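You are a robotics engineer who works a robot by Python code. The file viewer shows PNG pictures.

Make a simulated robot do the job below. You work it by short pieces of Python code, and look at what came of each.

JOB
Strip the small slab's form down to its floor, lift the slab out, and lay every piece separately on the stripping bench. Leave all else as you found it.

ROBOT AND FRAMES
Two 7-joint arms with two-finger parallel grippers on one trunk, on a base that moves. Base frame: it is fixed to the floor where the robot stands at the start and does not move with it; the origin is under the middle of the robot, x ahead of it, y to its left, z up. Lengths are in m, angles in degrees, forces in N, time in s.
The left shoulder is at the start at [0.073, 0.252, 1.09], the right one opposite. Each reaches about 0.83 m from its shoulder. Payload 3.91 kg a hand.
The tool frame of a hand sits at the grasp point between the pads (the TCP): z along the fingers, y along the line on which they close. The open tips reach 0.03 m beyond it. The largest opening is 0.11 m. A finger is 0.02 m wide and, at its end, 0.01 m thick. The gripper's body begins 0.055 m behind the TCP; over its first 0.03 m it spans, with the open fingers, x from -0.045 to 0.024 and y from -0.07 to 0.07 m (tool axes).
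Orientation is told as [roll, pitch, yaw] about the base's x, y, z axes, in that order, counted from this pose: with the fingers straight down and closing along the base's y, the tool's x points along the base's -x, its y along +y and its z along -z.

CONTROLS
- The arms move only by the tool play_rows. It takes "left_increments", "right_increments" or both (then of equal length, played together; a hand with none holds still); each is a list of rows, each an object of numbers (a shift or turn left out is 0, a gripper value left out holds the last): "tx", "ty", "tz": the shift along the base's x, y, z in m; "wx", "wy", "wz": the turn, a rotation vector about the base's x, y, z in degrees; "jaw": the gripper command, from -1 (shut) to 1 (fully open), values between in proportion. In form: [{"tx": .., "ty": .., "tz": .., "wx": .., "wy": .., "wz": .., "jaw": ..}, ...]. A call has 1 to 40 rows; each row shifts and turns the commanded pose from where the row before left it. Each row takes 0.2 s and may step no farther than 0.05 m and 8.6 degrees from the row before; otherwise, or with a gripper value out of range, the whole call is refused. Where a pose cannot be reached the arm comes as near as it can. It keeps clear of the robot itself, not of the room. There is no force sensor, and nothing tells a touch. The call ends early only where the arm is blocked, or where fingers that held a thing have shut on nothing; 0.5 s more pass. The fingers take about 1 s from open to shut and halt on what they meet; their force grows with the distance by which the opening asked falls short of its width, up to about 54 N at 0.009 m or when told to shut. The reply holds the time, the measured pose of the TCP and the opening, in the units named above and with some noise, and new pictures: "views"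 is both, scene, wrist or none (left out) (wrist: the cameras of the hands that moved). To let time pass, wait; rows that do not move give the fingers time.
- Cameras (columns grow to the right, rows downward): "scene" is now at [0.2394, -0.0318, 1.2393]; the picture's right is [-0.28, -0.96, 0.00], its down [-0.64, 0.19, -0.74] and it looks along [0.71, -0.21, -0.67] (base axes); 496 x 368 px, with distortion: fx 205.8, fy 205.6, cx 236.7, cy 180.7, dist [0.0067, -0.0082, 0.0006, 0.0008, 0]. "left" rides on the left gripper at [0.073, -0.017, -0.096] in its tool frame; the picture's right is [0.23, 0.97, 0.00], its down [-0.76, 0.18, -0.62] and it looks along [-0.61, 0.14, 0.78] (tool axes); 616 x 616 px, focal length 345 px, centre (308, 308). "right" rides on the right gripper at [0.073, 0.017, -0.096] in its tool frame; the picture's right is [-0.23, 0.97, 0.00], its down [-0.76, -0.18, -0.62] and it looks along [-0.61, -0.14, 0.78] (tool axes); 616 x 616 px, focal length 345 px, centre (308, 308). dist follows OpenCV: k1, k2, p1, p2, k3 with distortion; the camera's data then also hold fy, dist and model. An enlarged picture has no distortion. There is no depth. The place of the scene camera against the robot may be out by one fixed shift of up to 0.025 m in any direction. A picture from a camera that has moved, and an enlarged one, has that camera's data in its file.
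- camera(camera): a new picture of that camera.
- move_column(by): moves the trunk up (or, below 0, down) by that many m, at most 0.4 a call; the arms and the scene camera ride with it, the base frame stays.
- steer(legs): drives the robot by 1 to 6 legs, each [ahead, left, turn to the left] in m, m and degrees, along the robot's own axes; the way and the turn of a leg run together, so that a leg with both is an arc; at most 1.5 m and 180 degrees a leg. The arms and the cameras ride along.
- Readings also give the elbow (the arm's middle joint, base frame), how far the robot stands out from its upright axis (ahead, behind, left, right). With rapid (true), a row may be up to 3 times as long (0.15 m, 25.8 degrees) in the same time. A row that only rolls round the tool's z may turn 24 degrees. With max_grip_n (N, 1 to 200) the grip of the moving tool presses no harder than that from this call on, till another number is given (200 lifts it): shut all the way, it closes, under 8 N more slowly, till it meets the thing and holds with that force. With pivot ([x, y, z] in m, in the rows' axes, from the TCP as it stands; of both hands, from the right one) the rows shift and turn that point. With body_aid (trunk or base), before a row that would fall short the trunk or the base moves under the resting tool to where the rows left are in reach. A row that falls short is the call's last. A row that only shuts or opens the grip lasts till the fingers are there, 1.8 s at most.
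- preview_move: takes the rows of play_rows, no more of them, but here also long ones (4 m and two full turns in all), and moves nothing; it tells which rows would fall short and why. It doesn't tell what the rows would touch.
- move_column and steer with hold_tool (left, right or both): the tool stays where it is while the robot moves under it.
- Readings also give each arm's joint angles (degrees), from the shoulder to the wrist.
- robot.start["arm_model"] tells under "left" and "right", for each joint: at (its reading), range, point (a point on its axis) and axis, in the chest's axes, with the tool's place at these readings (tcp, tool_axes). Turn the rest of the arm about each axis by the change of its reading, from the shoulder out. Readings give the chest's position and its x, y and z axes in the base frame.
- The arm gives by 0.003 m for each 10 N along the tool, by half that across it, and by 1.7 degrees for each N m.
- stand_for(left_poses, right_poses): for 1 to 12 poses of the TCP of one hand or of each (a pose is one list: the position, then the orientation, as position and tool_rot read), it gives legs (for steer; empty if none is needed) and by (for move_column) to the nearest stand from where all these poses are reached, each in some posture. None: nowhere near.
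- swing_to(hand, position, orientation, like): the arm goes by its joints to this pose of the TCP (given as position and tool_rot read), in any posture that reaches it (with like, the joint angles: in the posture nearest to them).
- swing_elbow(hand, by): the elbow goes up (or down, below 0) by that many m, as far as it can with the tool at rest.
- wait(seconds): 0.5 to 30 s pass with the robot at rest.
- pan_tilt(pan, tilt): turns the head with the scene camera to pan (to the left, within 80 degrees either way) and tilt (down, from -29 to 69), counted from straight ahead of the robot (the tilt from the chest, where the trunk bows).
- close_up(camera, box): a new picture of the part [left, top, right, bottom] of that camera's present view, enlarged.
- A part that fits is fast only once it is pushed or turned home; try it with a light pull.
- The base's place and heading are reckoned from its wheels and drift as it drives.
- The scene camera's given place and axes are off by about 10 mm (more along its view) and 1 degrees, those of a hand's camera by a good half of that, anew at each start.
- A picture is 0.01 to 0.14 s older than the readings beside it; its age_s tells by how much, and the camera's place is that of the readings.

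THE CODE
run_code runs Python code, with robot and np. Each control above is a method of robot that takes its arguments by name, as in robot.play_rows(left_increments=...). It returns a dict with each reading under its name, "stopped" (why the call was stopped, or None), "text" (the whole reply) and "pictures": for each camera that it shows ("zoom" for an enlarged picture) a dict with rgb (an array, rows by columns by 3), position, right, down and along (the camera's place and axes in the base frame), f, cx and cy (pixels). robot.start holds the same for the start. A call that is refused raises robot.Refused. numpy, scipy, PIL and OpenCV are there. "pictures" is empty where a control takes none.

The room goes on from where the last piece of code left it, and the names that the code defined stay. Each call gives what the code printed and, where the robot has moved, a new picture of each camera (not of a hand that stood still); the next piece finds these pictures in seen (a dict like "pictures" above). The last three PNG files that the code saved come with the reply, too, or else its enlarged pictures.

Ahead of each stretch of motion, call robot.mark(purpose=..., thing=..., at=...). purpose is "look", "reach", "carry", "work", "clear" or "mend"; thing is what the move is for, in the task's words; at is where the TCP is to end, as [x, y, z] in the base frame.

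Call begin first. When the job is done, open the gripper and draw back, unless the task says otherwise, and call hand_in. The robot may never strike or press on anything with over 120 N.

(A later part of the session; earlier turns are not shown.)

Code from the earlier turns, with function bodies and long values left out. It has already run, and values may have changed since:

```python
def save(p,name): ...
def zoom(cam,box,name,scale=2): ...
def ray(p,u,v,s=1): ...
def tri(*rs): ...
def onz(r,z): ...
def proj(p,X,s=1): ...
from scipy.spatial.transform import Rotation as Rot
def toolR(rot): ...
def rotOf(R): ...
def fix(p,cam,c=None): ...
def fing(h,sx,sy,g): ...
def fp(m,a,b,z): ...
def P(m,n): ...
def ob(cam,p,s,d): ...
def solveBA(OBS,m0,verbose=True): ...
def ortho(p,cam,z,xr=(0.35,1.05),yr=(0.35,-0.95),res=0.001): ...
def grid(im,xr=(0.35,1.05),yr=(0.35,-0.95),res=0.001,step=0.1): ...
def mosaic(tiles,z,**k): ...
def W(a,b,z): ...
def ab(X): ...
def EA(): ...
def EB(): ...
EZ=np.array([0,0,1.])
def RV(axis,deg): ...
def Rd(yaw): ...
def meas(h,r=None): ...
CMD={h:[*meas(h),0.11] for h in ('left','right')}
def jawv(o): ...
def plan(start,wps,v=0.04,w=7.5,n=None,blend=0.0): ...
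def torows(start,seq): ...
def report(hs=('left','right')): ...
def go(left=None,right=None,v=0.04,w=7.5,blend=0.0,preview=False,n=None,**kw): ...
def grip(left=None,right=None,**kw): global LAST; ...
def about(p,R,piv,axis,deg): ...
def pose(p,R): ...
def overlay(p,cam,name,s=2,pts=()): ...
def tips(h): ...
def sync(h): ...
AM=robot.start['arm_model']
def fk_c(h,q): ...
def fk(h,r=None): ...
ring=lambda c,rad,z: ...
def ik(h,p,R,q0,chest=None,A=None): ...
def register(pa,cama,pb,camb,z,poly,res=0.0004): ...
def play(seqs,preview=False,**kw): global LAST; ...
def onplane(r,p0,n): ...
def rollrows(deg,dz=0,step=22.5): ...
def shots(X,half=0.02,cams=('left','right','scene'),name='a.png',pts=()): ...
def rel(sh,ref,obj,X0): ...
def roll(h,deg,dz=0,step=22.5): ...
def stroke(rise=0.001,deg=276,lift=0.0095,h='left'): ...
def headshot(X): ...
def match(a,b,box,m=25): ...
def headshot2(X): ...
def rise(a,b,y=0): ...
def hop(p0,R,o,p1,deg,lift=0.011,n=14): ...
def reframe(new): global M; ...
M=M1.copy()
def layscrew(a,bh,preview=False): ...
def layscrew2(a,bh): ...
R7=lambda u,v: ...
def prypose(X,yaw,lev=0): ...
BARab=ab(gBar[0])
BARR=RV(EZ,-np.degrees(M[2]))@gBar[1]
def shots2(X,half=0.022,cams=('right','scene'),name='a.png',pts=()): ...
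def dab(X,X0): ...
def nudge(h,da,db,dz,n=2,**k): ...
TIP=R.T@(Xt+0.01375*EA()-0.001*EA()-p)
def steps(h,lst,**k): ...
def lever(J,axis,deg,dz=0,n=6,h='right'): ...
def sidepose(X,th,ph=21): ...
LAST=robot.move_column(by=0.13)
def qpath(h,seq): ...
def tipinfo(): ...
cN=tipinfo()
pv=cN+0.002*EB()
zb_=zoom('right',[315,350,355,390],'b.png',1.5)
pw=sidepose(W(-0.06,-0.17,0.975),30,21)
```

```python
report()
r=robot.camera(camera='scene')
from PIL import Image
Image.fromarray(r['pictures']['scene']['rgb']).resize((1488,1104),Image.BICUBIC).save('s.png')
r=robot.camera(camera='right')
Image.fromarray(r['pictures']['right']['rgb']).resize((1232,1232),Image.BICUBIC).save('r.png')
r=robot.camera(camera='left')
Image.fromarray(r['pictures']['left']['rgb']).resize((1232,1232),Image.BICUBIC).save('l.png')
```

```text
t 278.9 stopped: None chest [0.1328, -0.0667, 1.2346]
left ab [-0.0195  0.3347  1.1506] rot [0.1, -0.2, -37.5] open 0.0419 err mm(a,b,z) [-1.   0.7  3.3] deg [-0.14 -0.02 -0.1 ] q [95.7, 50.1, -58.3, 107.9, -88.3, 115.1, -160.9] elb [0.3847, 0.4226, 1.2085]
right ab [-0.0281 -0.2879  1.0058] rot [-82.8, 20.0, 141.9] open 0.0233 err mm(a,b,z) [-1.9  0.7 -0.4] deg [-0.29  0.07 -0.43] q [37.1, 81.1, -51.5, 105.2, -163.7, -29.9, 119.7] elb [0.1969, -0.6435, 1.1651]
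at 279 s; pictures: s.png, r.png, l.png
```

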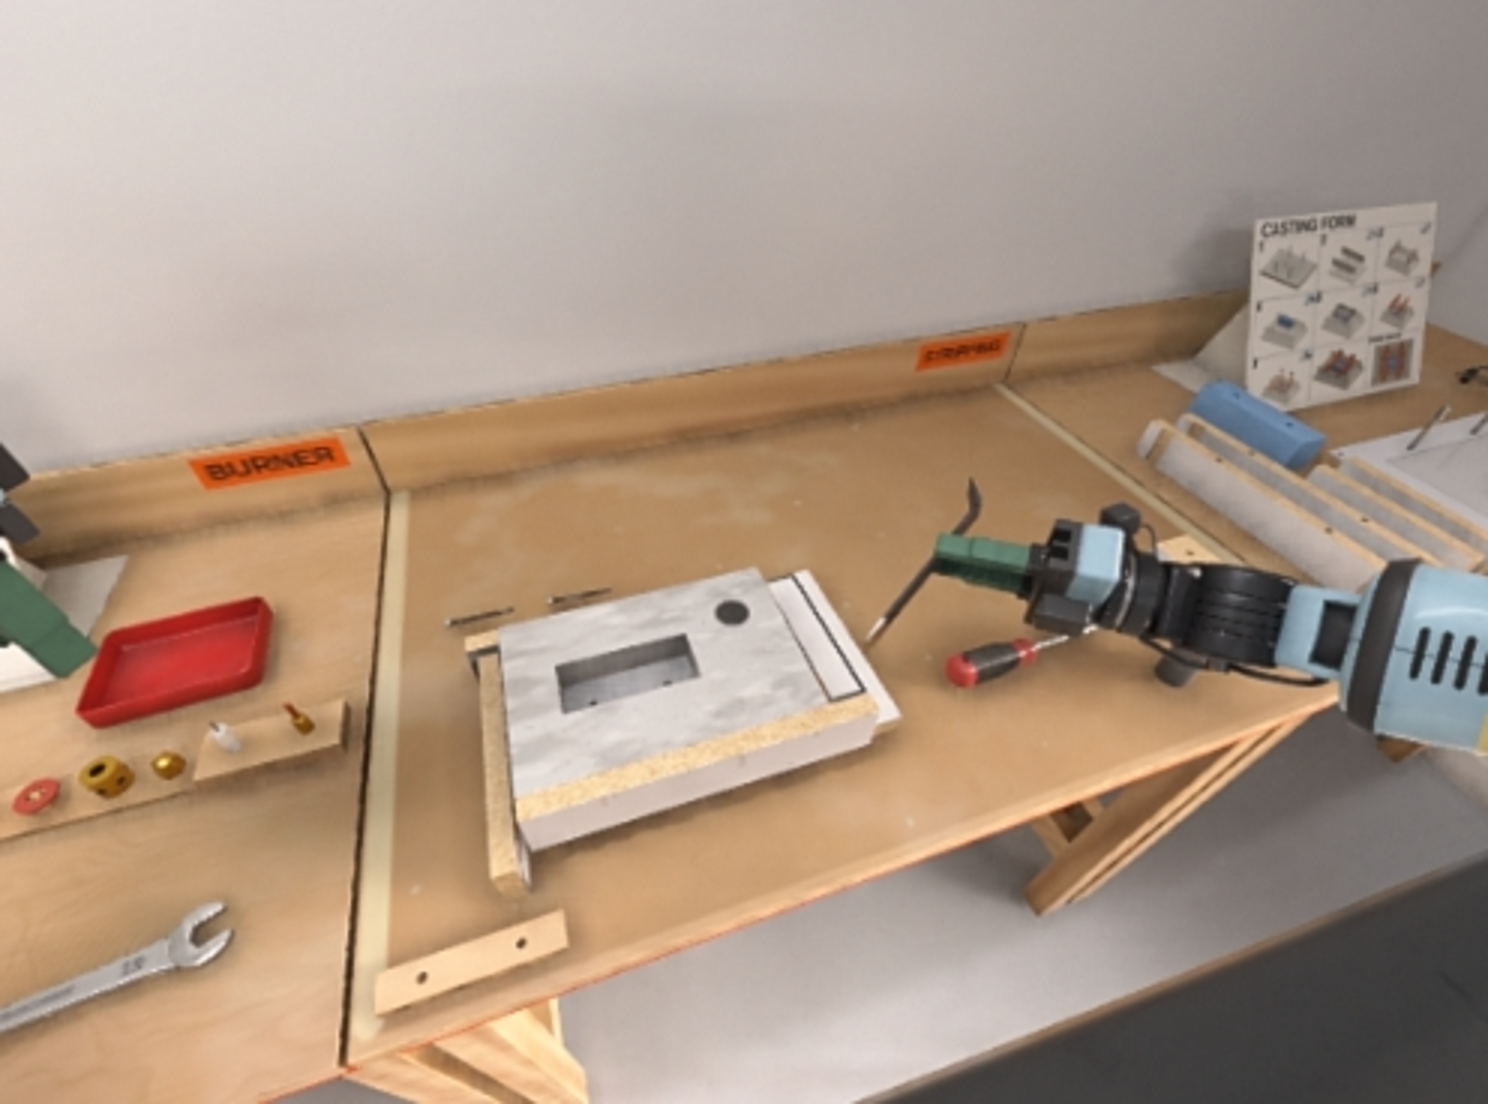

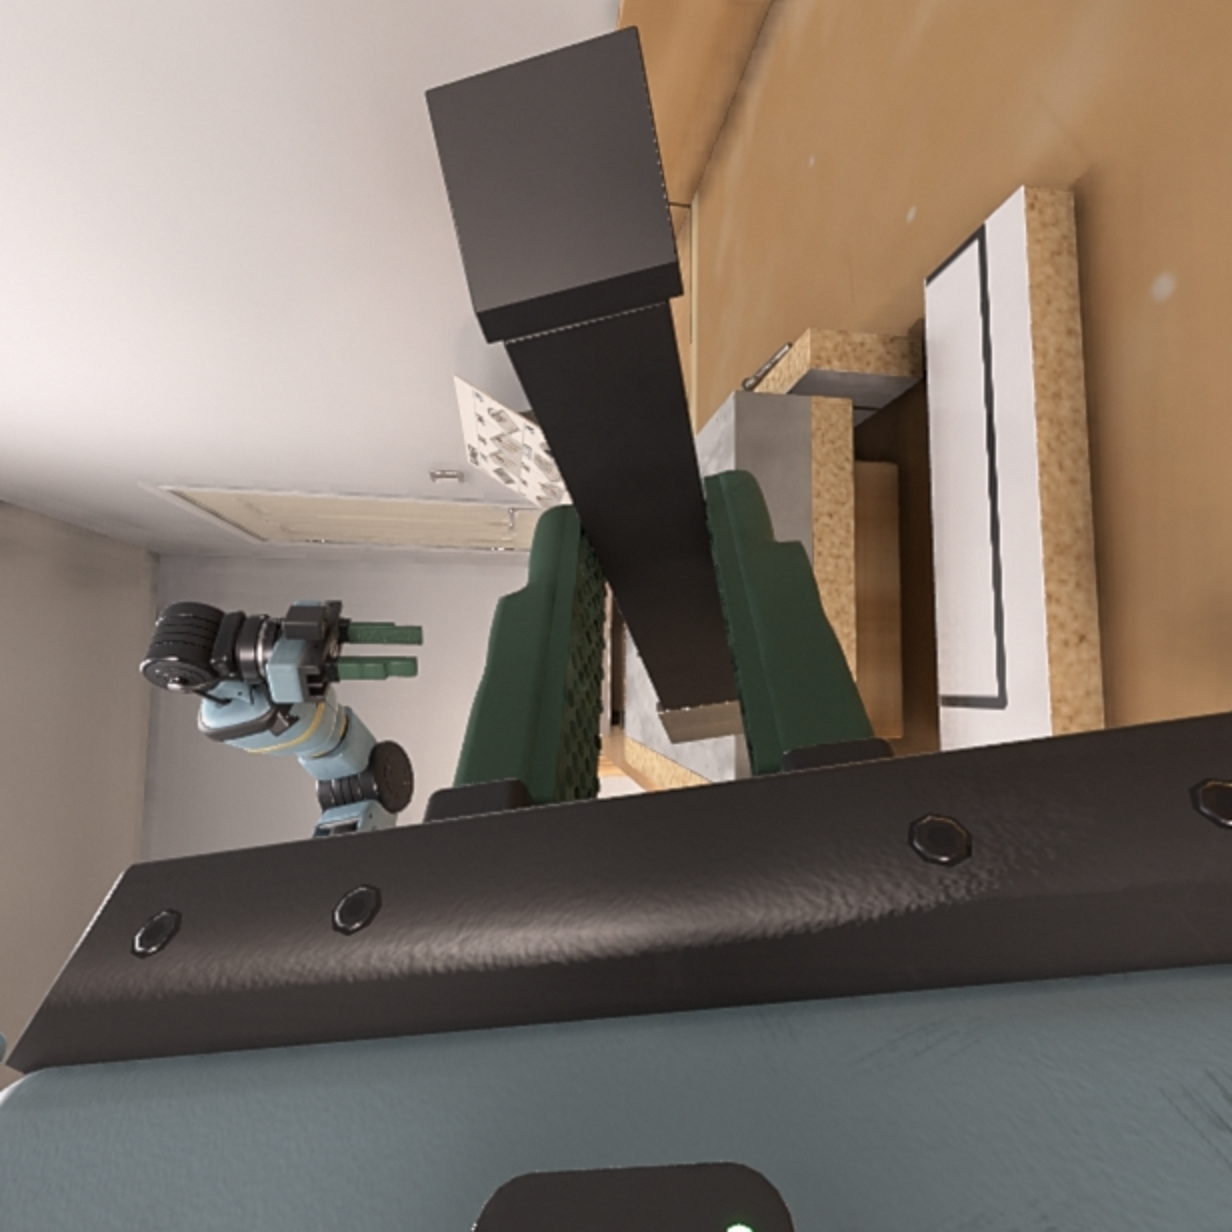

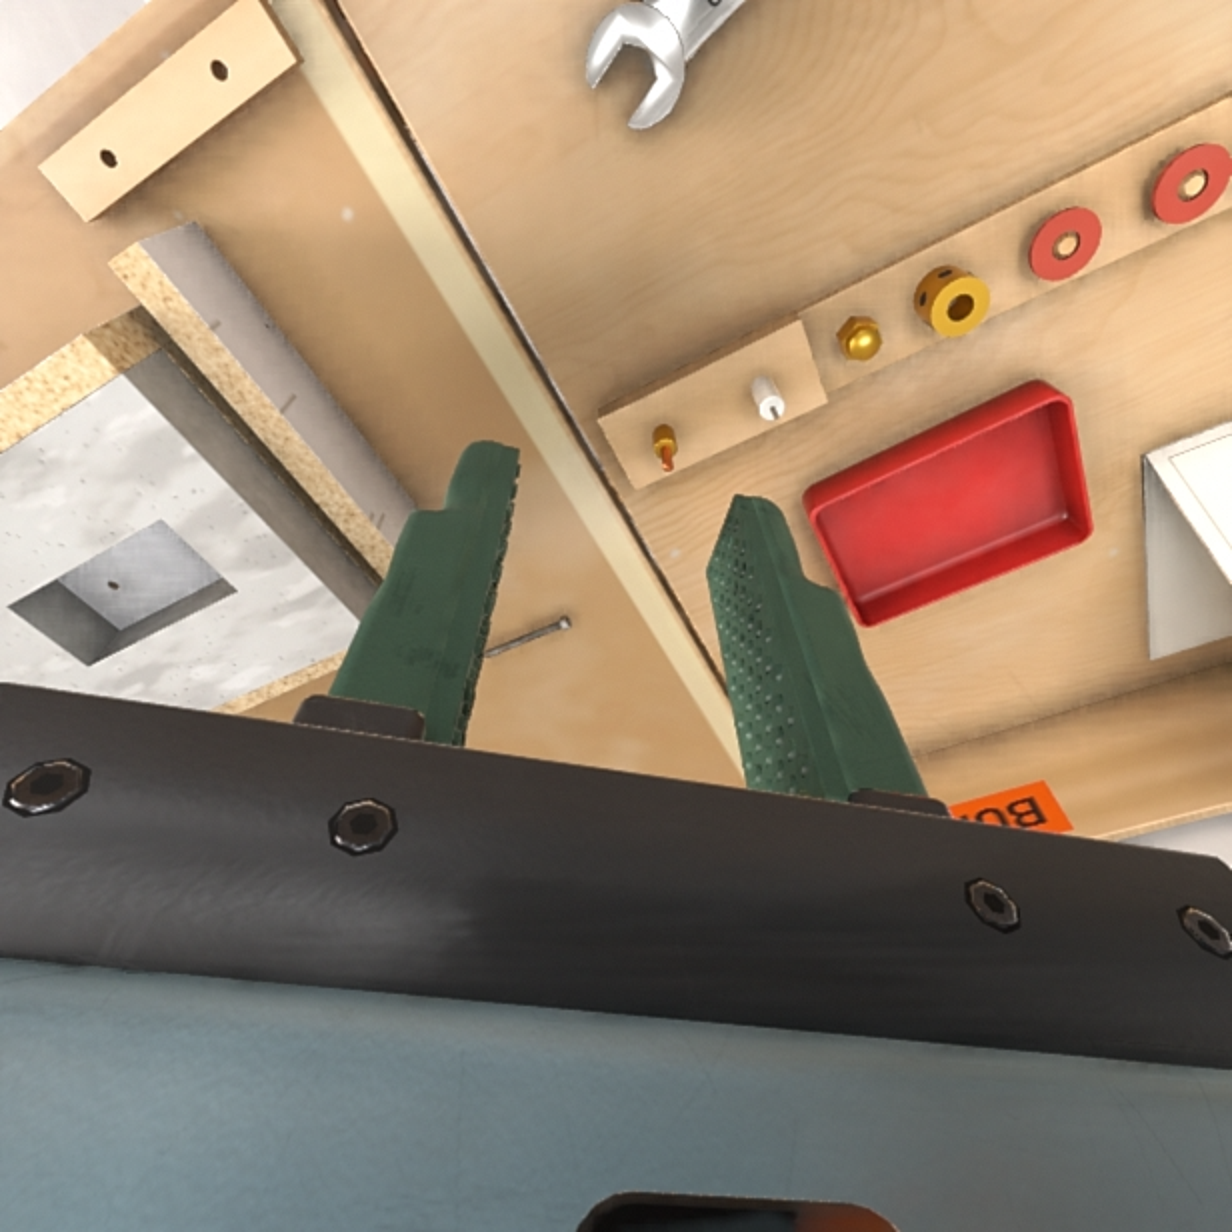

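```python
RG=RV(EZ,np.degrees(M[2]))@BARR
print(BARab, ab(W(*BARab)+RG@TIP), RG.round(2))
print(AM['left']['range'], AM['right']['range'])
qL=np.array([95.7, 50.1, -58.3, 107.9, -88.3, 115.1, -160.9])
for lean in (0,15,25,35,45):
    for yaw in (-90,90):
        R=RV(EA(),-lean)@Rd(yaw)
        print(lean,yaw,R[:,2].round(2),ik('left',W(-0.094,-0.15,0.935),R,qL))
print({k:v for k,v in LAST.items() if k not in('pictures','text')})
```

```text
[-0.132  -0.2934  0.8852] [-0.154  -0.4121  0.8478] [[ 0.13  0.99 -0.03]
 [ 0.96 -0.14 -0.26]
 [-0.26  0.   -0.97]]
[[-66.0, 170.0], [-23.0, 147.0], [-147.0, 147.0], [2.0, 144.0], [-164.0, 164.0], [-115.0, 115.0], [-172.0, 172.0]] [[-66.0, 170.0], [-23.0, 147.0], [-147.0, 147.0], [2.0, 144.0], [-164.0, 164.0], [-115.0, 115.0], [-172.0, 172.0]]
0 -90 [ 0.  0. -1.] (array([ 102.,  -23., -107.,   65.,  -92.,   71., -172.]), np.float64(18.2), array([0.446, 0.029, 1.205]))
0 90 [ 0.  0. -1.] (array([  88.,  -23.,  -90.,   58., -106.,   86.,   -6.]), np.float64(4.1), array([0.435, 0.028, 1.147]))
15 -90 [ 0.01 -0.26 -0.97] (array([ 104.,  -16., -110.,   74.,  -90.,   55., -172.]), np.float64(9.7), array([0.463, 0.065, 1.218]))
15 90 [ 0.01 -0.26 -0.97] (array([  87.,  -14.,  -89.,   70., -107.,   74.,   -3.]), np.float64(0.0), array([0.452, 0.074, 1.133]))
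25 -90 [ 0.02 -0.42 -0.91] (array([ 106.,  -12., -113.,   80.,  -90.,   42., -172.]), np.float64(5.4), array([0.471, 0.088, 1.223]))
25 90 [ 0.02 -0.42 -0.91] (array([  75.,  -10.,  -77.,   77., -121.,   75.,   -7.]), np.float64(0.0), array([0.434, 0.1  , 1.073]))
35 -90 [ 0.03 -0.57 -0.82] (array([ 107.,   -9., -117.,   83.,  -90.,   28., -172.]), np.float64(1.8), array([0.476, 0.106, 1.227]))
35 90 [ 0.03 -0.57 -0.82] (array([  76.,   -4.,  -81.,   83., -117.,   61.,   -5.]), np.float64(0.0), array([0.442, 0.132, 1.073]))
45 -90 [ 0.03 -0.71 -0.71] (array([  98.,   -3., -111.,   86., -101.,   24., -172.]), np.float64(0.0), array([0.48 , 0.142, 1.182]))
45 90 [ 0.03 -0.71 -0.71] (array([  65.,   -2.,  -72.,   86., -123.,   58.,  -12.]), np.float64(0.0), array([0.413, 0.147, 1.025]))
{'stopped': None, 'clock': 278.9, 'left_position': [0.5636, 0.2092, 1.1506], 'left_tool_rot': [0.1, -0.2, -37.5], 'left_opening': 0.0419, 'left_joint angles': [95.7, 50.1, -58.3, 107.9, -88.3, 115.1, -160.9], 'left_elbow': [0.3847, 0.4226, 1.2085], 'right_position': [0.5835, -0.4131, 1.0058], 'right_tool_rot': [-82.8, 20.0, 141.9], 'right_opening': 0.0233, 'right_joint angles': [37.1, 81.1, -51.5, 105.2, -163.7, -29.9, 119.7], 'right_elbow': [0.1969, -0.6435, 1.1651], "right joints allow a turn about the tool's z of": [60.0, -290.0], 'trunk travel left (down, up)': [-0.482, 0.032], 'robot x, y, heading': [0.1241, -0.0646, 0.1], 'stands out': [0.493, 0.28, 0.569, 0.644], 'chest position': [0.1328, -0.0667, 1.2346], 'chest axes': [[0.9671, 0.0013, -0.2542], [-0.0014, 1.0, 0.0], [0.2542, 0.0004, 0.9672]], 'head pan, tilt': [-16.0, 42.0]}
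at 279 s; pictures: none, as the robot has not moved
```

```python
PB=W(*BARab)
p0,R0,o0=CMD['right']
print(o0,Rot.from_matrix(RG@R0.T).as_rotvec(degrees=True))
seq=plan(CMD['right'],[(PB+np.array([0.03,0,0.13]),RG),(PB+0.045*EZ,RG)],blend=2)
print(len(seq)); qpath('right',seq)
r=play({'right':seq},preview=True)
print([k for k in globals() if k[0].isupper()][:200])
```

```text
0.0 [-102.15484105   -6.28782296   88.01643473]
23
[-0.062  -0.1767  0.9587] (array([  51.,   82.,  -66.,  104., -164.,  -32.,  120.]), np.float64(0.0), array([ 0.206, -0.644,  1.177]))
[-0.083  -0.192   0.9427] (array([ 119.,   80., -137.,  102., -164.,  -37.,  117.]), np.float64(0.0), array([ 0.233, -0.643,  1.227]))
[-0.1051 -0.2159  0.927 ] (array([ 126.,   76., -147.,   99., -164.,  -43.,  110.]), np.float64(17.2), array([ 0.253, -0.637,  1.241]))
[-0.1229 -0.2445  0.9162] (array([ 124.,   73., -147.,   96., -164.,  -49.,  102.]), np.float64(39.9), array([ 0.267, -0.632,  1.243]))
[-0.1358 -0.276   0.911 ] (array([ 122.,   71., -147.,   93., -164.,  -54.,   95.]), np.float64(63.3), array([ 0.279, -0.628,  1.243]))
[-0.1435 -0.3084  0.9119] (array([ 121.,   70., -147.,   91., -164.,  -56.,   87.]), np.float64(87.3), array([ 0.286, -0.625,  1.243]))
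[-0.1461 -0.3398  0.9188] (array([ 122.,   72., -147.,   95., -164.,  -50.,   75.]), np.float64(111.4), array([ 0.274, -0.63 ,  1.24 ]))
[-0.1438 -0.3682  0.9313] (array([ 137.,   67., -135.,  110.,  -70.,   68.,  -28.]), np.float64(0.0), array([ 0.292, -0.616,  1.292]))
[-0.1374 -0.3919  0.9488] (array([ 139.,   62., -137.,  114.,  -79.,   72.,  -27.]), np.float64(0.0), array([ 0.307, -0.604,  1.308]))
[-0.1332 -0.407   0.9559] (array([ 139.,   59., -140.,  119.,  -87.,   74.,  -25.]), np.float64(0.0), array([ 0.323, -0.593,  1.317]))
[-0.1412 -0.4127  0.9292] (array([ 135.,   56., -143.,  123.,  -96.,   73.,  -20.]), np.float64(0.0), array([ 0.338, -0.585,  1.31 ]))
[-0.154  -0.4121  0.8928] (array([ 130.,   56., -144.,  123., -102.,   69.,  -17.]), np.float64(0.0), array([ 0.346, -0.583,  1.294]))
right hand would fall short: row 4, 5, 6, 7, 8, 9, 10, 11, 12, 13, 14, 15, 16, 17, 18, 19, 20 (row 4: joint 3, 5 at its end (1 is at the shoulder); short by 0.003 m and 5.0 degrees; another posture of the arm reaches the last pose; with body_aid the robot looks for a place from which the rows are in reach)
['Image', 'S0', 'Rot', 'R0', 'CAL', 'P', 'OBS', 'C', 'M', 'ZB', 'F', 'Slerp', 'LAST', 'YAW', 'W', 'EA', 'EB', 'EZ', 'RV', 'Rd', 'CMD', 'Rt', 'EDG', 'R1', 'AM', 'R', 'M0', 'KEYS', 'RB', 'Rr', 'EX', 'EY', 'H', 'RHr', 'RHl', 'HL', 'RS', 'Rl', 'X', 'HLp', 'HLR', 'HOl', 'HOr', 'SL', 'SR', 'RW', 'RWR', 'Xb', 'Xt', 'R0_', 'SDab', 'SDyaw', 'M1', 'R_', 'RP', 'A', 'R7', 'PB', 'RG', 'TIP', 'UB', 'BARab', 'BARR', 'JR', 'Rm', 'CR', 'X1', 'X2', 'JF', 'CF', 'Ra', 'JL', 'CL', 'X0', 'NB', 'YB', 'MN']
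at 279 s; pictures: scene
```

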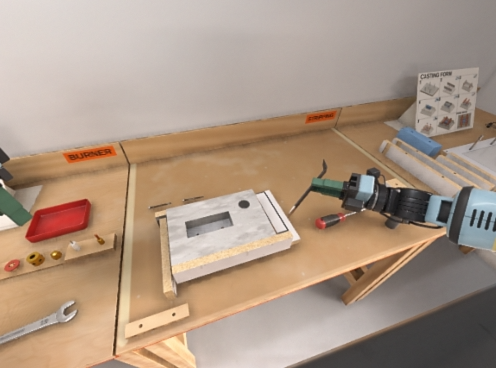

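```python
def fkb(h,q):
    A=np.array(LAST['chest axes']).T; c=np.array(LAST['chest position']); pp,RR,_=fk_c(h,np.array(q,float)); return A@pp+c,A@RR
q0=np.array(LAST['right_joint angles'])
for qg in ([130,56,-144,123,-102,69,-17],[90,50,-100,120,-120,90,-40],[70,55,-75,120,-130,100,-50]):
    q1=ik('right',PB+0.07*EZ,RG,np.array(qg,float)); print(q1); q1=q1[0]
    wps=[]
    for t in np.linspace(0,1,11)[1:]:
        p,R=fkb('right',q0+(q1-q0)*t); print('  ',ab(p),ab(p+R@TIP),ab(p-R@TIP)); wps.append((p,R))
    seq=plan(CMD['right'],wps); print(len(seq)); play({'right':seq},preview=True)
```

```text
(array([ 134.,   57., -143.,  125.,  -99.,   72.,  -18.]), np.float64(0.0), array([ 0.335, -0.589,  1.303]))
   [-0.0072 -0.2714  0.9989] [-0.0269 -0.1625  0.9377] [ 0.0125 -0.3802  1.06  ]
   [ 0.0079 -0.2527  0.9882] [-0.0069 -0.155   0.9095] [ 0.0227 -0.3505  1.0669]
   [ 0.0155 -0.2328  0.9755] [-7.000e-04 -1.522e-01  8.795e-01] [ 0.0316 -0.3134  1.0716]
   [ 0.0148 -0.2145  0.9619] [-0.0077 -0.1576  0.8513] [ 0.0372 -0.2714  1.0726]
   [ 0.0057 -0.2013  0.9486] [-0.0253 -0.1745  0.829 ] [ 0.0367 -0.2282  1.0682]
   [-0.0111 -0.197   0.9372] [-0.0498 -0.205   0.8171] [ 0.0276 -0.189   1.0573]
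   [-0.0342 -0.2039  0.93  ] [-0.0766 -0.2481  0.8194] [ 0.0082 -0.1597  1.0405]
   [-0.0621 -0.223   0.9296] [-0.1027 -0.3003  0.8381] [-0.0216 -0.1458  1.0211]
   [-0.0937 -0.2529  0.9387] [-0.1266 -0.3558  0.873 ] [-0.0607 -0.1501  1.0044]
   [-0.1282 -0.2902  0.9594] [-0.1492 -0.4089  0.9213] [-0.1073 -0.1715  0.9976]
23
every row is in reach
(array([  94.,   68.,  -95.,  125., -108.,   94.,  -24.]), np.float64(0.0), array([ 0.302, -0.616,  1.198]))
   [-0.0048 -0.288   0.9995] [-0.0195 -0.1817  0.9327] [ 0.0099 -0.3943  1.0664]
   [ 0.0112 -0.2883  0.9889] [ 0.0052 -0.1976  0.901 ] [ 0.0172 -0.379   1.0767]
   [ 0.0186 -0.2871  0.9757] [ 0.0127 -0.2183  0.8698] [ 0.0245 -0.3559  1.0816]
   [ 0.0173 -0.2844  0.9615] [ 0.0037 -0.2422  0.8431] [ 0.0309 -0.3265  1.0799]
   [ 0.0073 -0.2808  0.948 ] [-0.019  -0.2687  0.8249] [ 0.0335 -0.2928  1.0711]
   [-0.0108 -0.2775  0.9373] [-0.0503 -0.2974  0.8189] [ 0.0287 -0.2575  1.0557]
   [-0.0358 -0.276   0.9313] [-0.0843 -0.3277  0.8266] [ 0.0127 -0.2242  1.0359]
   [-0.0661 -0.2776  0.9316] [-0.1154 -0.3583  0.8477] [-0.0167 -0.1969  1.0154]
   [-0.0994 -0.2834  0.9397] [-0.1395 -0.3874  0.8799] [-0.0594 -0.1795  0.9994]
   [-0.1334 -0.2936  0.9565] [-0.1546 -0.4126  0.9194] [-0.1122 -0.1746  0.9935]
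24
every row is in reach
(array([  70.,   66.,  -67.,  125., -113.,  103.,  -27.]), np.float64(0.0), array([ 0.289, -0.613,  1.149]))
   [-0.0032 -0.291   0.9993] [-0.0161 -0.1854  0.931 ] [ 0.0097 -0.3965  1.0676]
   [ 0.0136 -0.2947  0.9886] [ 0.0107 -0.2061  0.8985] [ 0.0165 -0.3834  1.0787]
   [ 0.0213 -0.297   0.9754] [ 0.0188 -0.2316  0.8672] [ 0.0237 -0.3623  1.0836]
   [ 0.0197 -0.2969  0.9612] [ 0.0091 -0.2591  0.8411] [ 0.0304 -0.3348  1.0814]
   [ 0.0093 -0.2947  0.9478] [-0.0152 -0.2869  0.8241] [ 0.0338 -0.3026  1.0716]
   [-0.0092 -0.291   0.9373] [-0.0484 -0.3142  0.8193] [ 0.03   -0.2679  1.0552]
   [-0.0345 -0.2872  0.9315] [-0.084  -0.3408  0.8282] [ 0.0149 -0.2336  1.0348]
   [-0.0649 -0.2847  0.932 ] [-0.1157 -0.3661  0.8497] [-0.014  -0.2034  1.0143]
   [-0.0979 -0.285   0.9401] [-0.1391 -0.3888  0.8809] [-0.0567 -0.1811  0.9992]
   [-0.131  -0.289   0.9564] [-0.152  -0.4076  0.918 ] [-0.1101 -0.1704  0.9948]
25
every row is in reach
at 279 s; pictures: scene
```

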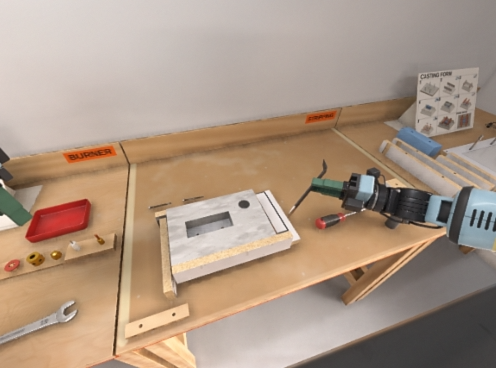

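```python
q1=ik('right',PB+0.07*EZ,RG,np.array([90,50,-100,120,-120,90,-40],float))[0]
wps=[]
for t in np.linspace(0,1,11)[1:-1]:
    p,R=fkb('right',q0+(q1-q0)*t); tz=(p+R@TIP)[2]; want=0.961+(0.915-0.961)*t
    p=p+EZ*(want-tz); wps.append((p,R)); print(ab(p),ab(p+R@TIP))
wps+=[(PB+0.065*EZ,RG),(PB+0.03*EZ,RG)]
seq=plan(CMD['right'],wps,blend=1)
robot.mark(purpose='carry',thing='pry bar, back to its place',at=PB.tolist())
play({'right':seq})
z=zoom('scene',[250,180,410,300],'a.png',2)
```

```text
[-0.0048 -0.288   1.0232] [-0.0195 -0.1817  0.9564]
[ 0.0112 -0.2883  1.0397] [ 0.0052 -0.1976  0.9518]
[ 0.0186 -0.2871  1.0531] [ 0.0127 -0.2183  0.9472]
[ 0.0173 -0.2844  1.061 ] [ 0.0037 -0.2422  0.9426]
[ 0.0073 -0.2808  1.0611] [-0.019  -0.2687  0.938 ]
[-0.0108 -0.2775  1.0518] [-0.0503 -0.2974  0.9334]
[-0.0358 -0.276   1.0335] [-0.0843 -0.3277  0.9288]
[-0.0661 -0.2776  1.008 ] [-0.1154 -0.3583  0.9242]
[-0.0994 -0.2834  0.9793] [-0.1395 -0.3874  0.9196]
t 285.0 stopped: None chest [0.1337, -0.0675, 1.2328]
right ab [-0.133  -0.2927  0.9174] rot [0.6, -14.8, -98.0] open 0.0233 err mm(a,b,z) [-1.   0.7  2.2] deg [-83.93  97.32 103.22] q [111.7, 63.4, -123.0, 123.1, -108.5, 79.8, -18.7] elb [0.326, -0.6046, 1.2315]
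at 285 s; pictures: scene, right, a.png
```

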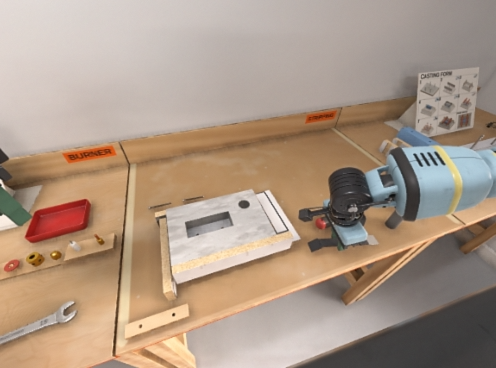

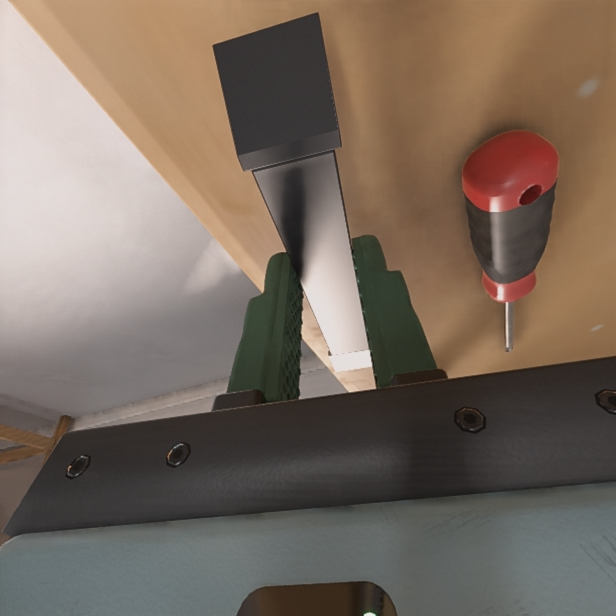

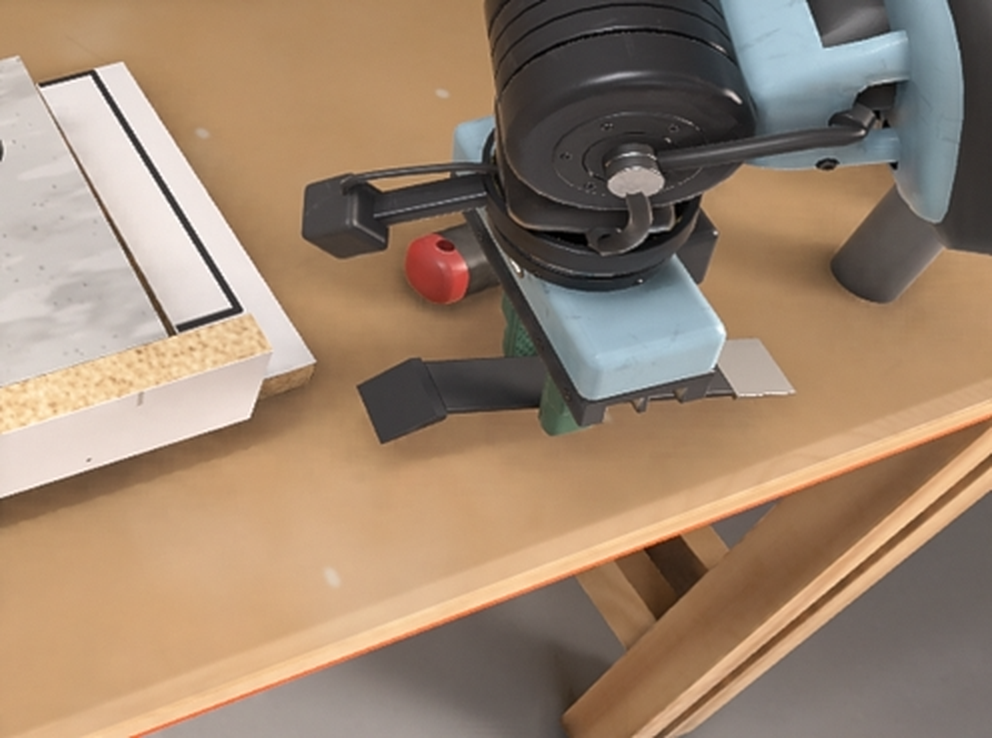

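```python
R0=np.diag([-1.,1,-1]); report()
```

```text
t 285.0 stopped: None chest [0.1337, -0.0675, 1.2328]
left ab [-0.0195  0.3345  1.151 ] rot [0.1, -0.3, -37.5] open 0.0419 err mm(a,b,z) [-1.   0.5  3.7] deg [-0.2 -0.1 -0.1] q [95.9, 50.1, -58.2, 107.9, -88.2, 115.2, -160.9] elb [0.3834, 0.4228, 1.2075]
right ab [-0.133  -0.2927  0.9174] rot [0.6, -14.8, -98.0] open 0.0233 err mm(a,b,z) [-1.   0.7  2.2] deg [ 0.05 -0.4   0.1 ] q [111.7, 63.4, -123.0, 123.1, -108.5, 79.8, -18.7] elb [0.326, -0.6046, 1.2315]
at 285 s; pictures: none, as the robot has not moved
```

```python
go(right=[(PB+0.001*EZ,RG)],v=0.012)
robot.mark(purpose='clear',thing='pry bar',at=(PB+0.05*EZ).tolist())
grip(right=0.045)
EAR=W(-0.094,-0.155,0.932); RE=Rd(-90)
robot.mark(purpose='reach',thing='near side board of the form',at=EAR.tolist())
go(right=[(PB+0.07*EZ,RG),(W(-0.11,-0.215,1.0),None),(EAR+0.055*EZ,RE)],blend=1)
p=robot.camera(camera='right')['pictures']['right']
overlay(p,'right','a.png',pts=[W(-0.085,-0.167,0.9385),W(-0.103,-0.167,0.9385),W(-0.085,-0.13,0.9385)])
z=zoom('scene',[230,180,390,300],'b.png',2)
```

```text
t 286.4 stopped: None chest [0.1338, -0.0675, 1.2328]
right ab [-0.135  -0.2922  0.8872] rot [0.6, -14.8, -98.0] open 0.0233 err mm(a,b,z) [-3.   1.2  1. ] deg [ 0.05 -0.4   0.1 ] q [107.4, 61.6, -123.8, 120.8, -111.7, 76.5, -17.3] elb [0.3351, -0.5995, 1.2198]
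t 286.9 stopped: None chest [0.1336, -0.0674, 1.2328]
right ab [-0.1349 -0.2923  0.8876] rot [0.6, -14.8, -98.0] open 0.0447 err mm(a,b,z) [-2.9  1.1  1.4] deg [ 0.05 -0.4   0.1 ] q [107.5, 61.7, -123.8, 120.7, -111.7, 76.6, -17.4] elb [0.3351, -0.5995, 1.2198]
t 289.1 stopped: None chest [0.1328, -0.0675, 1.2346]
right ab [-0.0954 -0.1544  0.9892] rot [0.1, 0.0, -87.0] open 0.0447 err mm(a,b,z) [-1.4  0.6  2.2] deg [ 0.   -0.1   0.38] q [113.4, 50.0, -110.0, 122.1, -92.4, 75.8, -21.4] elb [0.386, -0.5555, 1.2543]
at 289 s; pictures: scene, right, a.png, b.png
```

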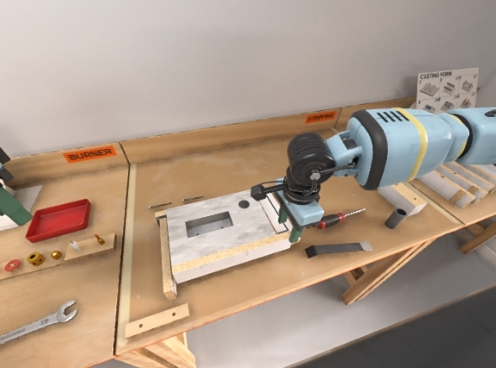

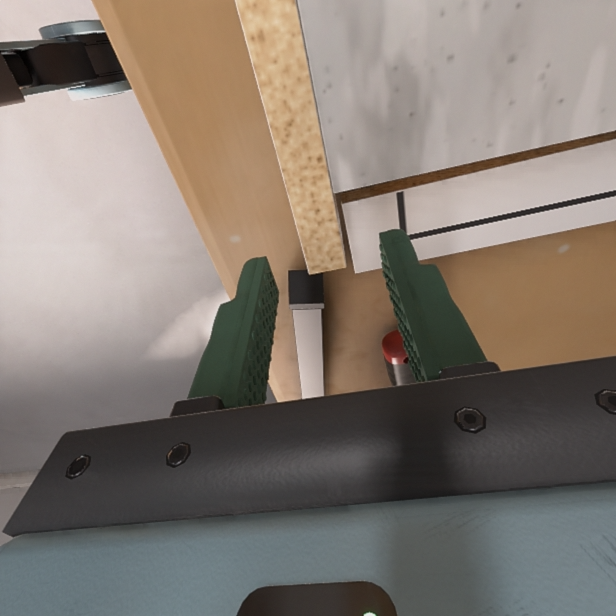

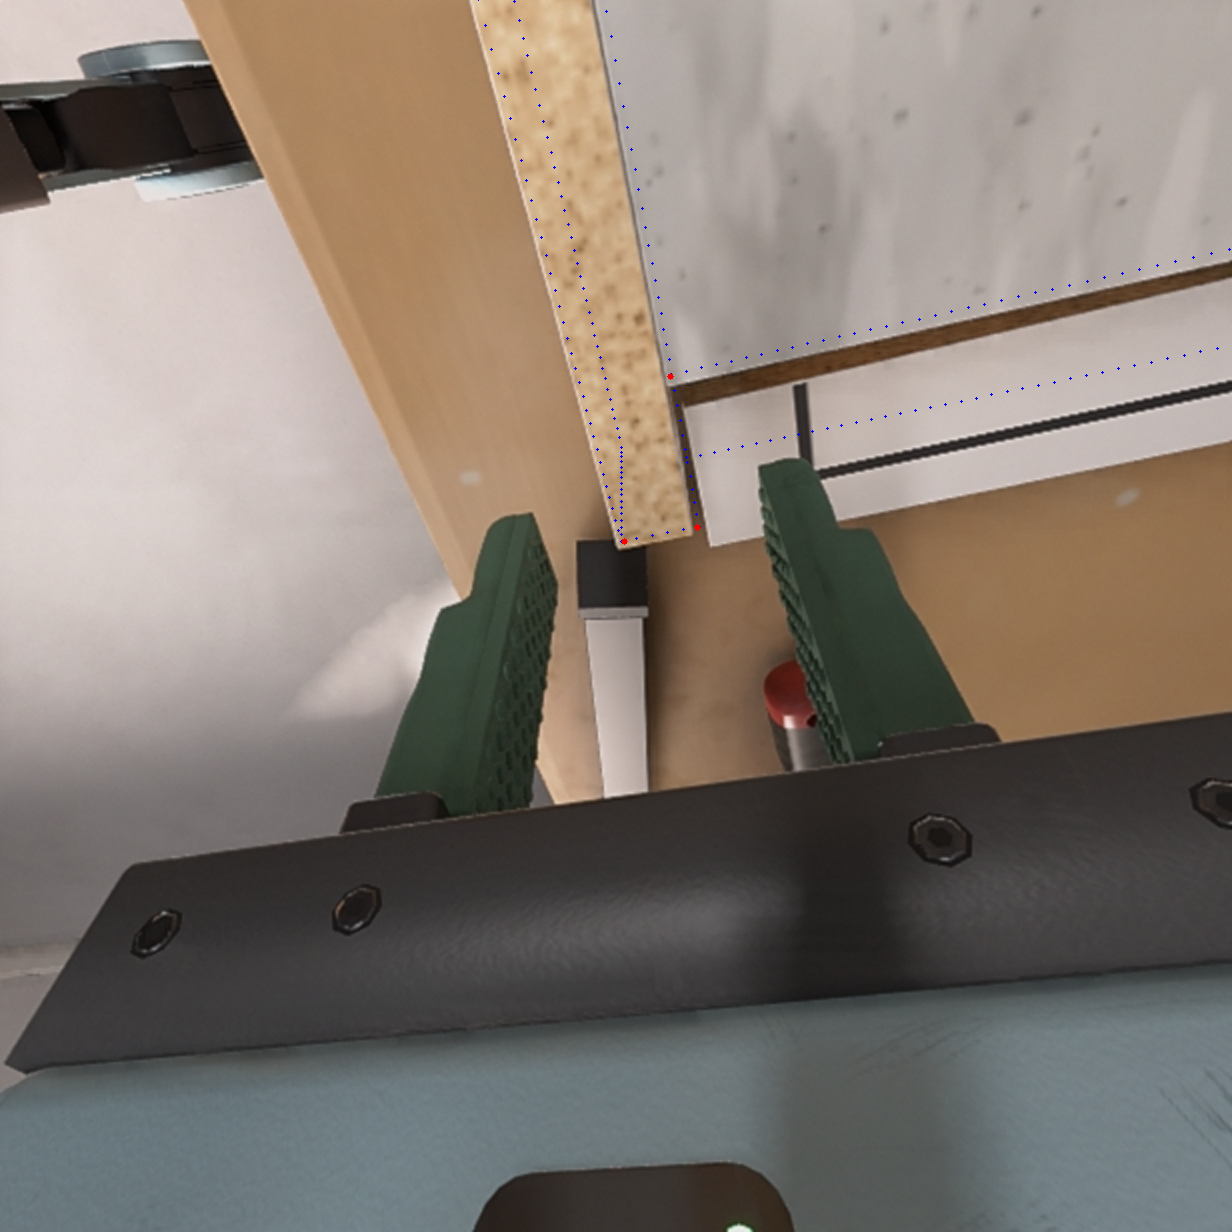

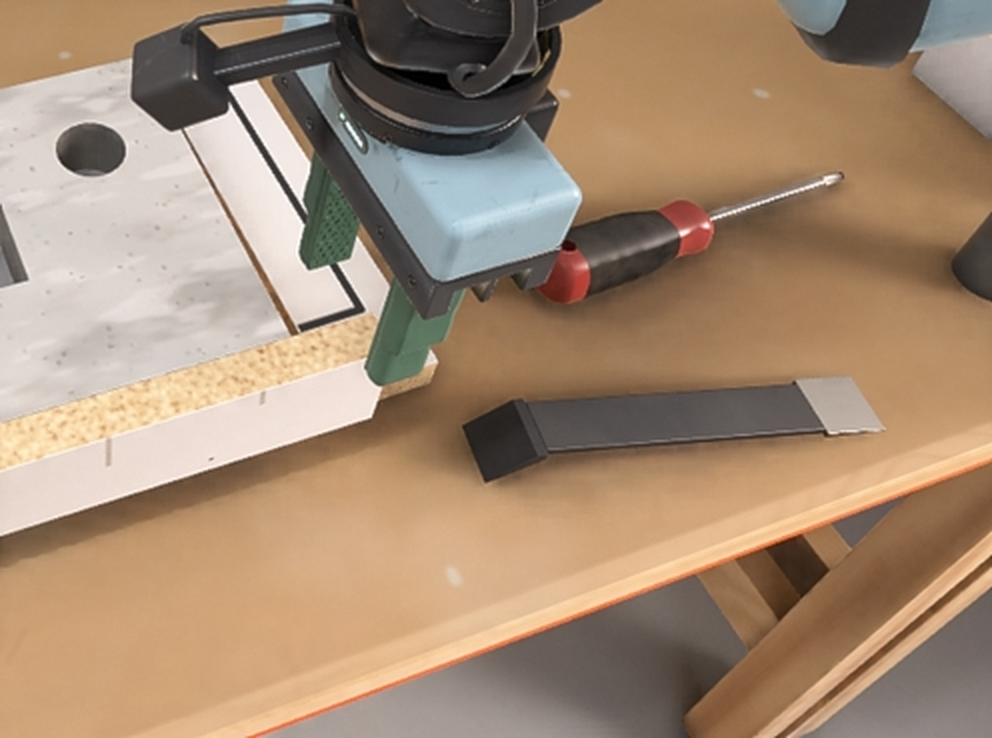

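```python
go(right=[(W(-0.093,-0.157,0.928),RE)],v=0.025)
grip(right=0)
E0=[x.copy() for x in CMD['right'][:2]]; c0=np.array(LAST['chest position']); m0=meas('right')[0]
PIV=W(-0.085,0.13,0.92)
def peel(deg): return about(E0[0],E0[1],PIV,EZ,-deg)
print(ab(peel(2.8)[0]))
robot.mark(purpose='work',thing='near side board: peel it off the slab',at=peel(2.8)[0].tolist())
go(right=[peel(2.8)],n=6)
print('moved',dab(meas('right')[0],m0),'chest',(np.array(LAST['chest position'])-c0)*1000, LAST['chest axes'])
s=shots2(W(-0.09,-0.12,0.9385),0.05)
```

```text
t 290.5 stopped: None chest [0.1326, -0.0677, 1.2347]
right ab [-0.0945 -0.1549  0.9284] rot [0.0, 0.0, -87.1] open 0.0447 err mm(a,b,z) [-1.5  2.1  0.4] deg [ 0.   -0.    0.28] q [106.2, 48.4, -112.6, 119.3, -100.0, 70.8, -20.5] elb [0.3954, -0.5476, 1.2256]
t 291.2 stopped: None chest [0.1322, -0.0679, 1.2343]
right ab [-0.097  -0.1549  0.9287] rot [-0.1, 0.0, -87.0] open 0.0184 err mm(a,b,z) [-4.   2.1  0.7] deg [-0.    0.1   0.38] q [106.2, 48.5, -112.7, 119.3, -99.9, 70.9, -20.5] elb [0.3926, -0.5534, 1.2214]
[-0.107  -0.1563  0.928 ]
t 292.7 stopped: None chest [0.1372, -0.0674, 1.2348]
right ab [-0.0973 -0.1548  0.9287] rot [0.2, 0.0, -88.1] open 0.0184 err mm(a,b,z) [9.8 1.5 0.7] deg [ 0.   -0.2   2.08] q [107.5, 48.7, -113.8, 120.7, -100.3, 70.4, -18.4] elb [0.3954, -0.5492, 1.2271]
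moved [-0.3  0.1  0. ] chest [5.  0.5 0.5] [[0.9659, 0.0017, -0.2588], [-0.0017, 1.0, 0.0001], [0.2588, 0.0004, 0.9659]]
at 293 s; pictures: scene, right, left, a.png
```

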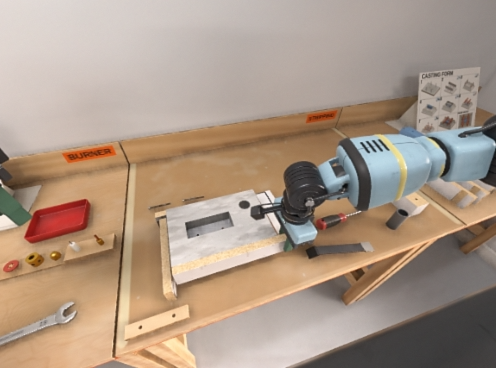

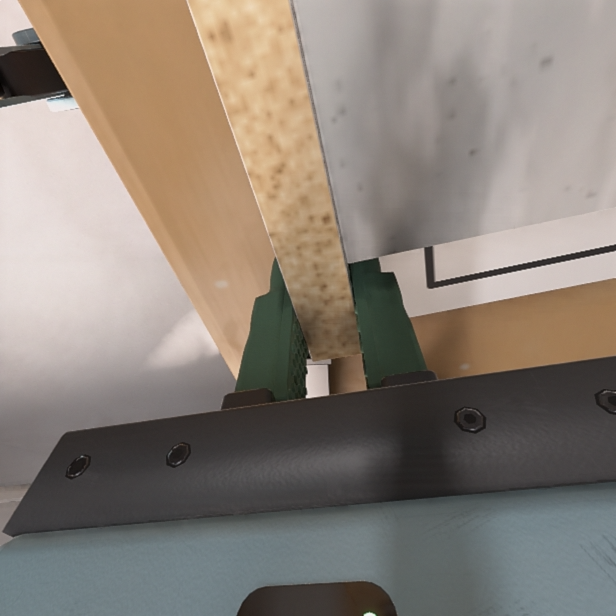

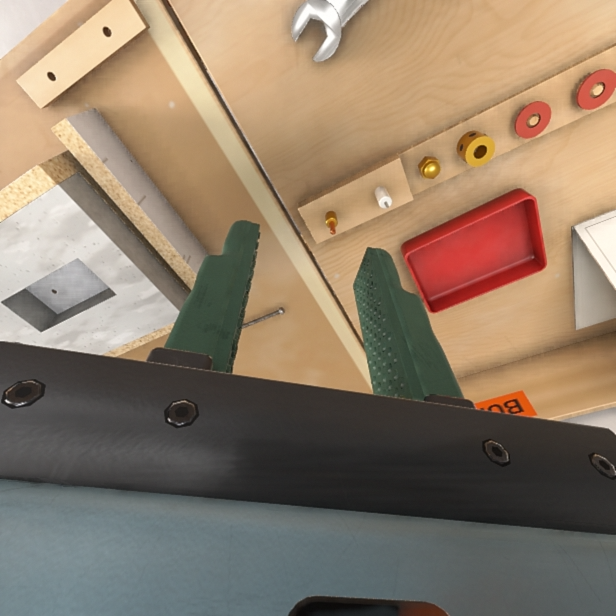

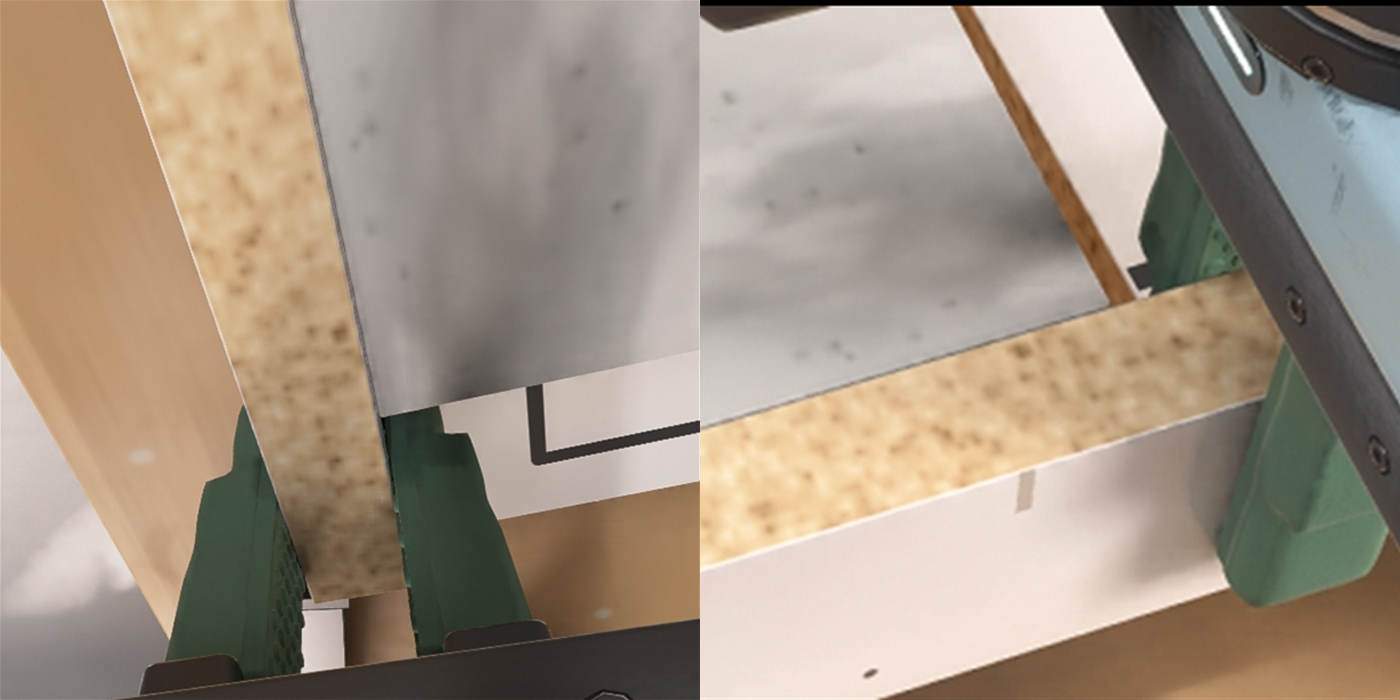

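```python
p,R=peel(2.8)
robot.mark(purpose='work',thing='near side board: peel it off the slab',at=(p-0.008*EA()).tolist())
go(right=[(p-0.008*EA(),R)],n=4)
print('moved',dab(meas('right')[0],m0),'chest',(np.array(LAST['chest position'])-c0)*1000, LAST['chest axes'],LAST['robot x, y, heading'])
s=shots2(W(-0.09,-0.12,0.9385),0.05)
```

```text
t 293.7 stopped: None chest [0.1398, -0.0678, 1.2339]
right ab [-0.0974 -0.1546  0.9287] rot [0.3, 0.1, -88.3] open 0.0185 err mm(a,b,z) [17.7  1.6  0.7] deg [ 0.1  -0.3   1.88] q [107.5, 49.0, -113.7, 121.3, -100.8, 70.5, -17.7] elb [0.3937, -0.5521, 1.2247]
moved [-0.4  0.3  0. ] chest [ 7.6  0.1 -0.4] [[0.9655, 0.0017, -0.2605], [-0.0017, 1.0, -0.0001], [0.2605, 0.0006, 0.9655]] [0.1243, -0.0646, 0.1]
at 294 s; pictures: scene, a.png
```

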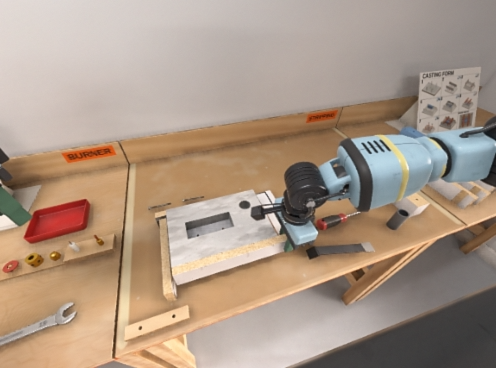

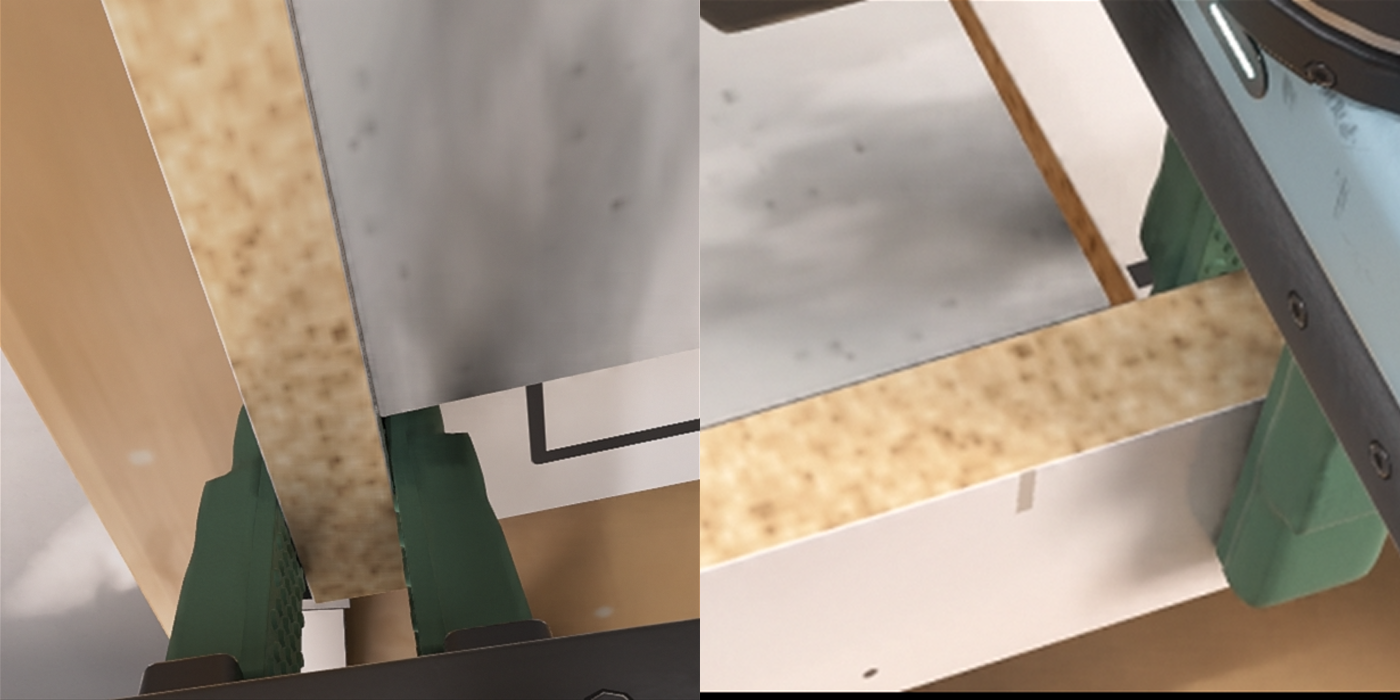

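```python
p,R=CMD['right'][:2]
Rt_=RV(EB(),-5)@R; print(-Rt_[:,2])
robot.mark(purpose='work',thing='near side board: tip it off the slab',at=p.tolist())
go(right=[(p,Rt_)],n=4)
print('moved',dab(meas('right')[0],m0),'chest',(np.array(LAST['chest position'])-c0)*1000, LAST['chest axes'],LAST['robot x, y, heading'])
s=shots2(W(-0.087,-0.12,0.9385),0.025)
```

```text
[-0.08706473 -0.00398208  0.9961947 ]
t 295.7 stopped: None chest [0.1338, -0.0673, 1.2334]
right ab [-0.1176 -0.1542  0.9299] rot [5.2, -0.2, -90.0] open 0.0184 err mm(a,b,z) [-2.5  2.   1.9] deg [-0.44 -0.21  0.17] q [107.0, 50.9, -114.6, 127.4, -108.7, 70.3, -9.8] elb [0.385, -0.559, 1.2249]
moved [-20.6   0.7   1.2] chest [ 1.6  0.6 -0.9] [[0.9667, 0.0014, -0.256], [-0.0014, 1.0, 0.0], [0.256, 0.0003, 0.9667]] [0.1241, -0.0646, 0.1]
at 296 s; pictures: scene, right, left, a.png
```

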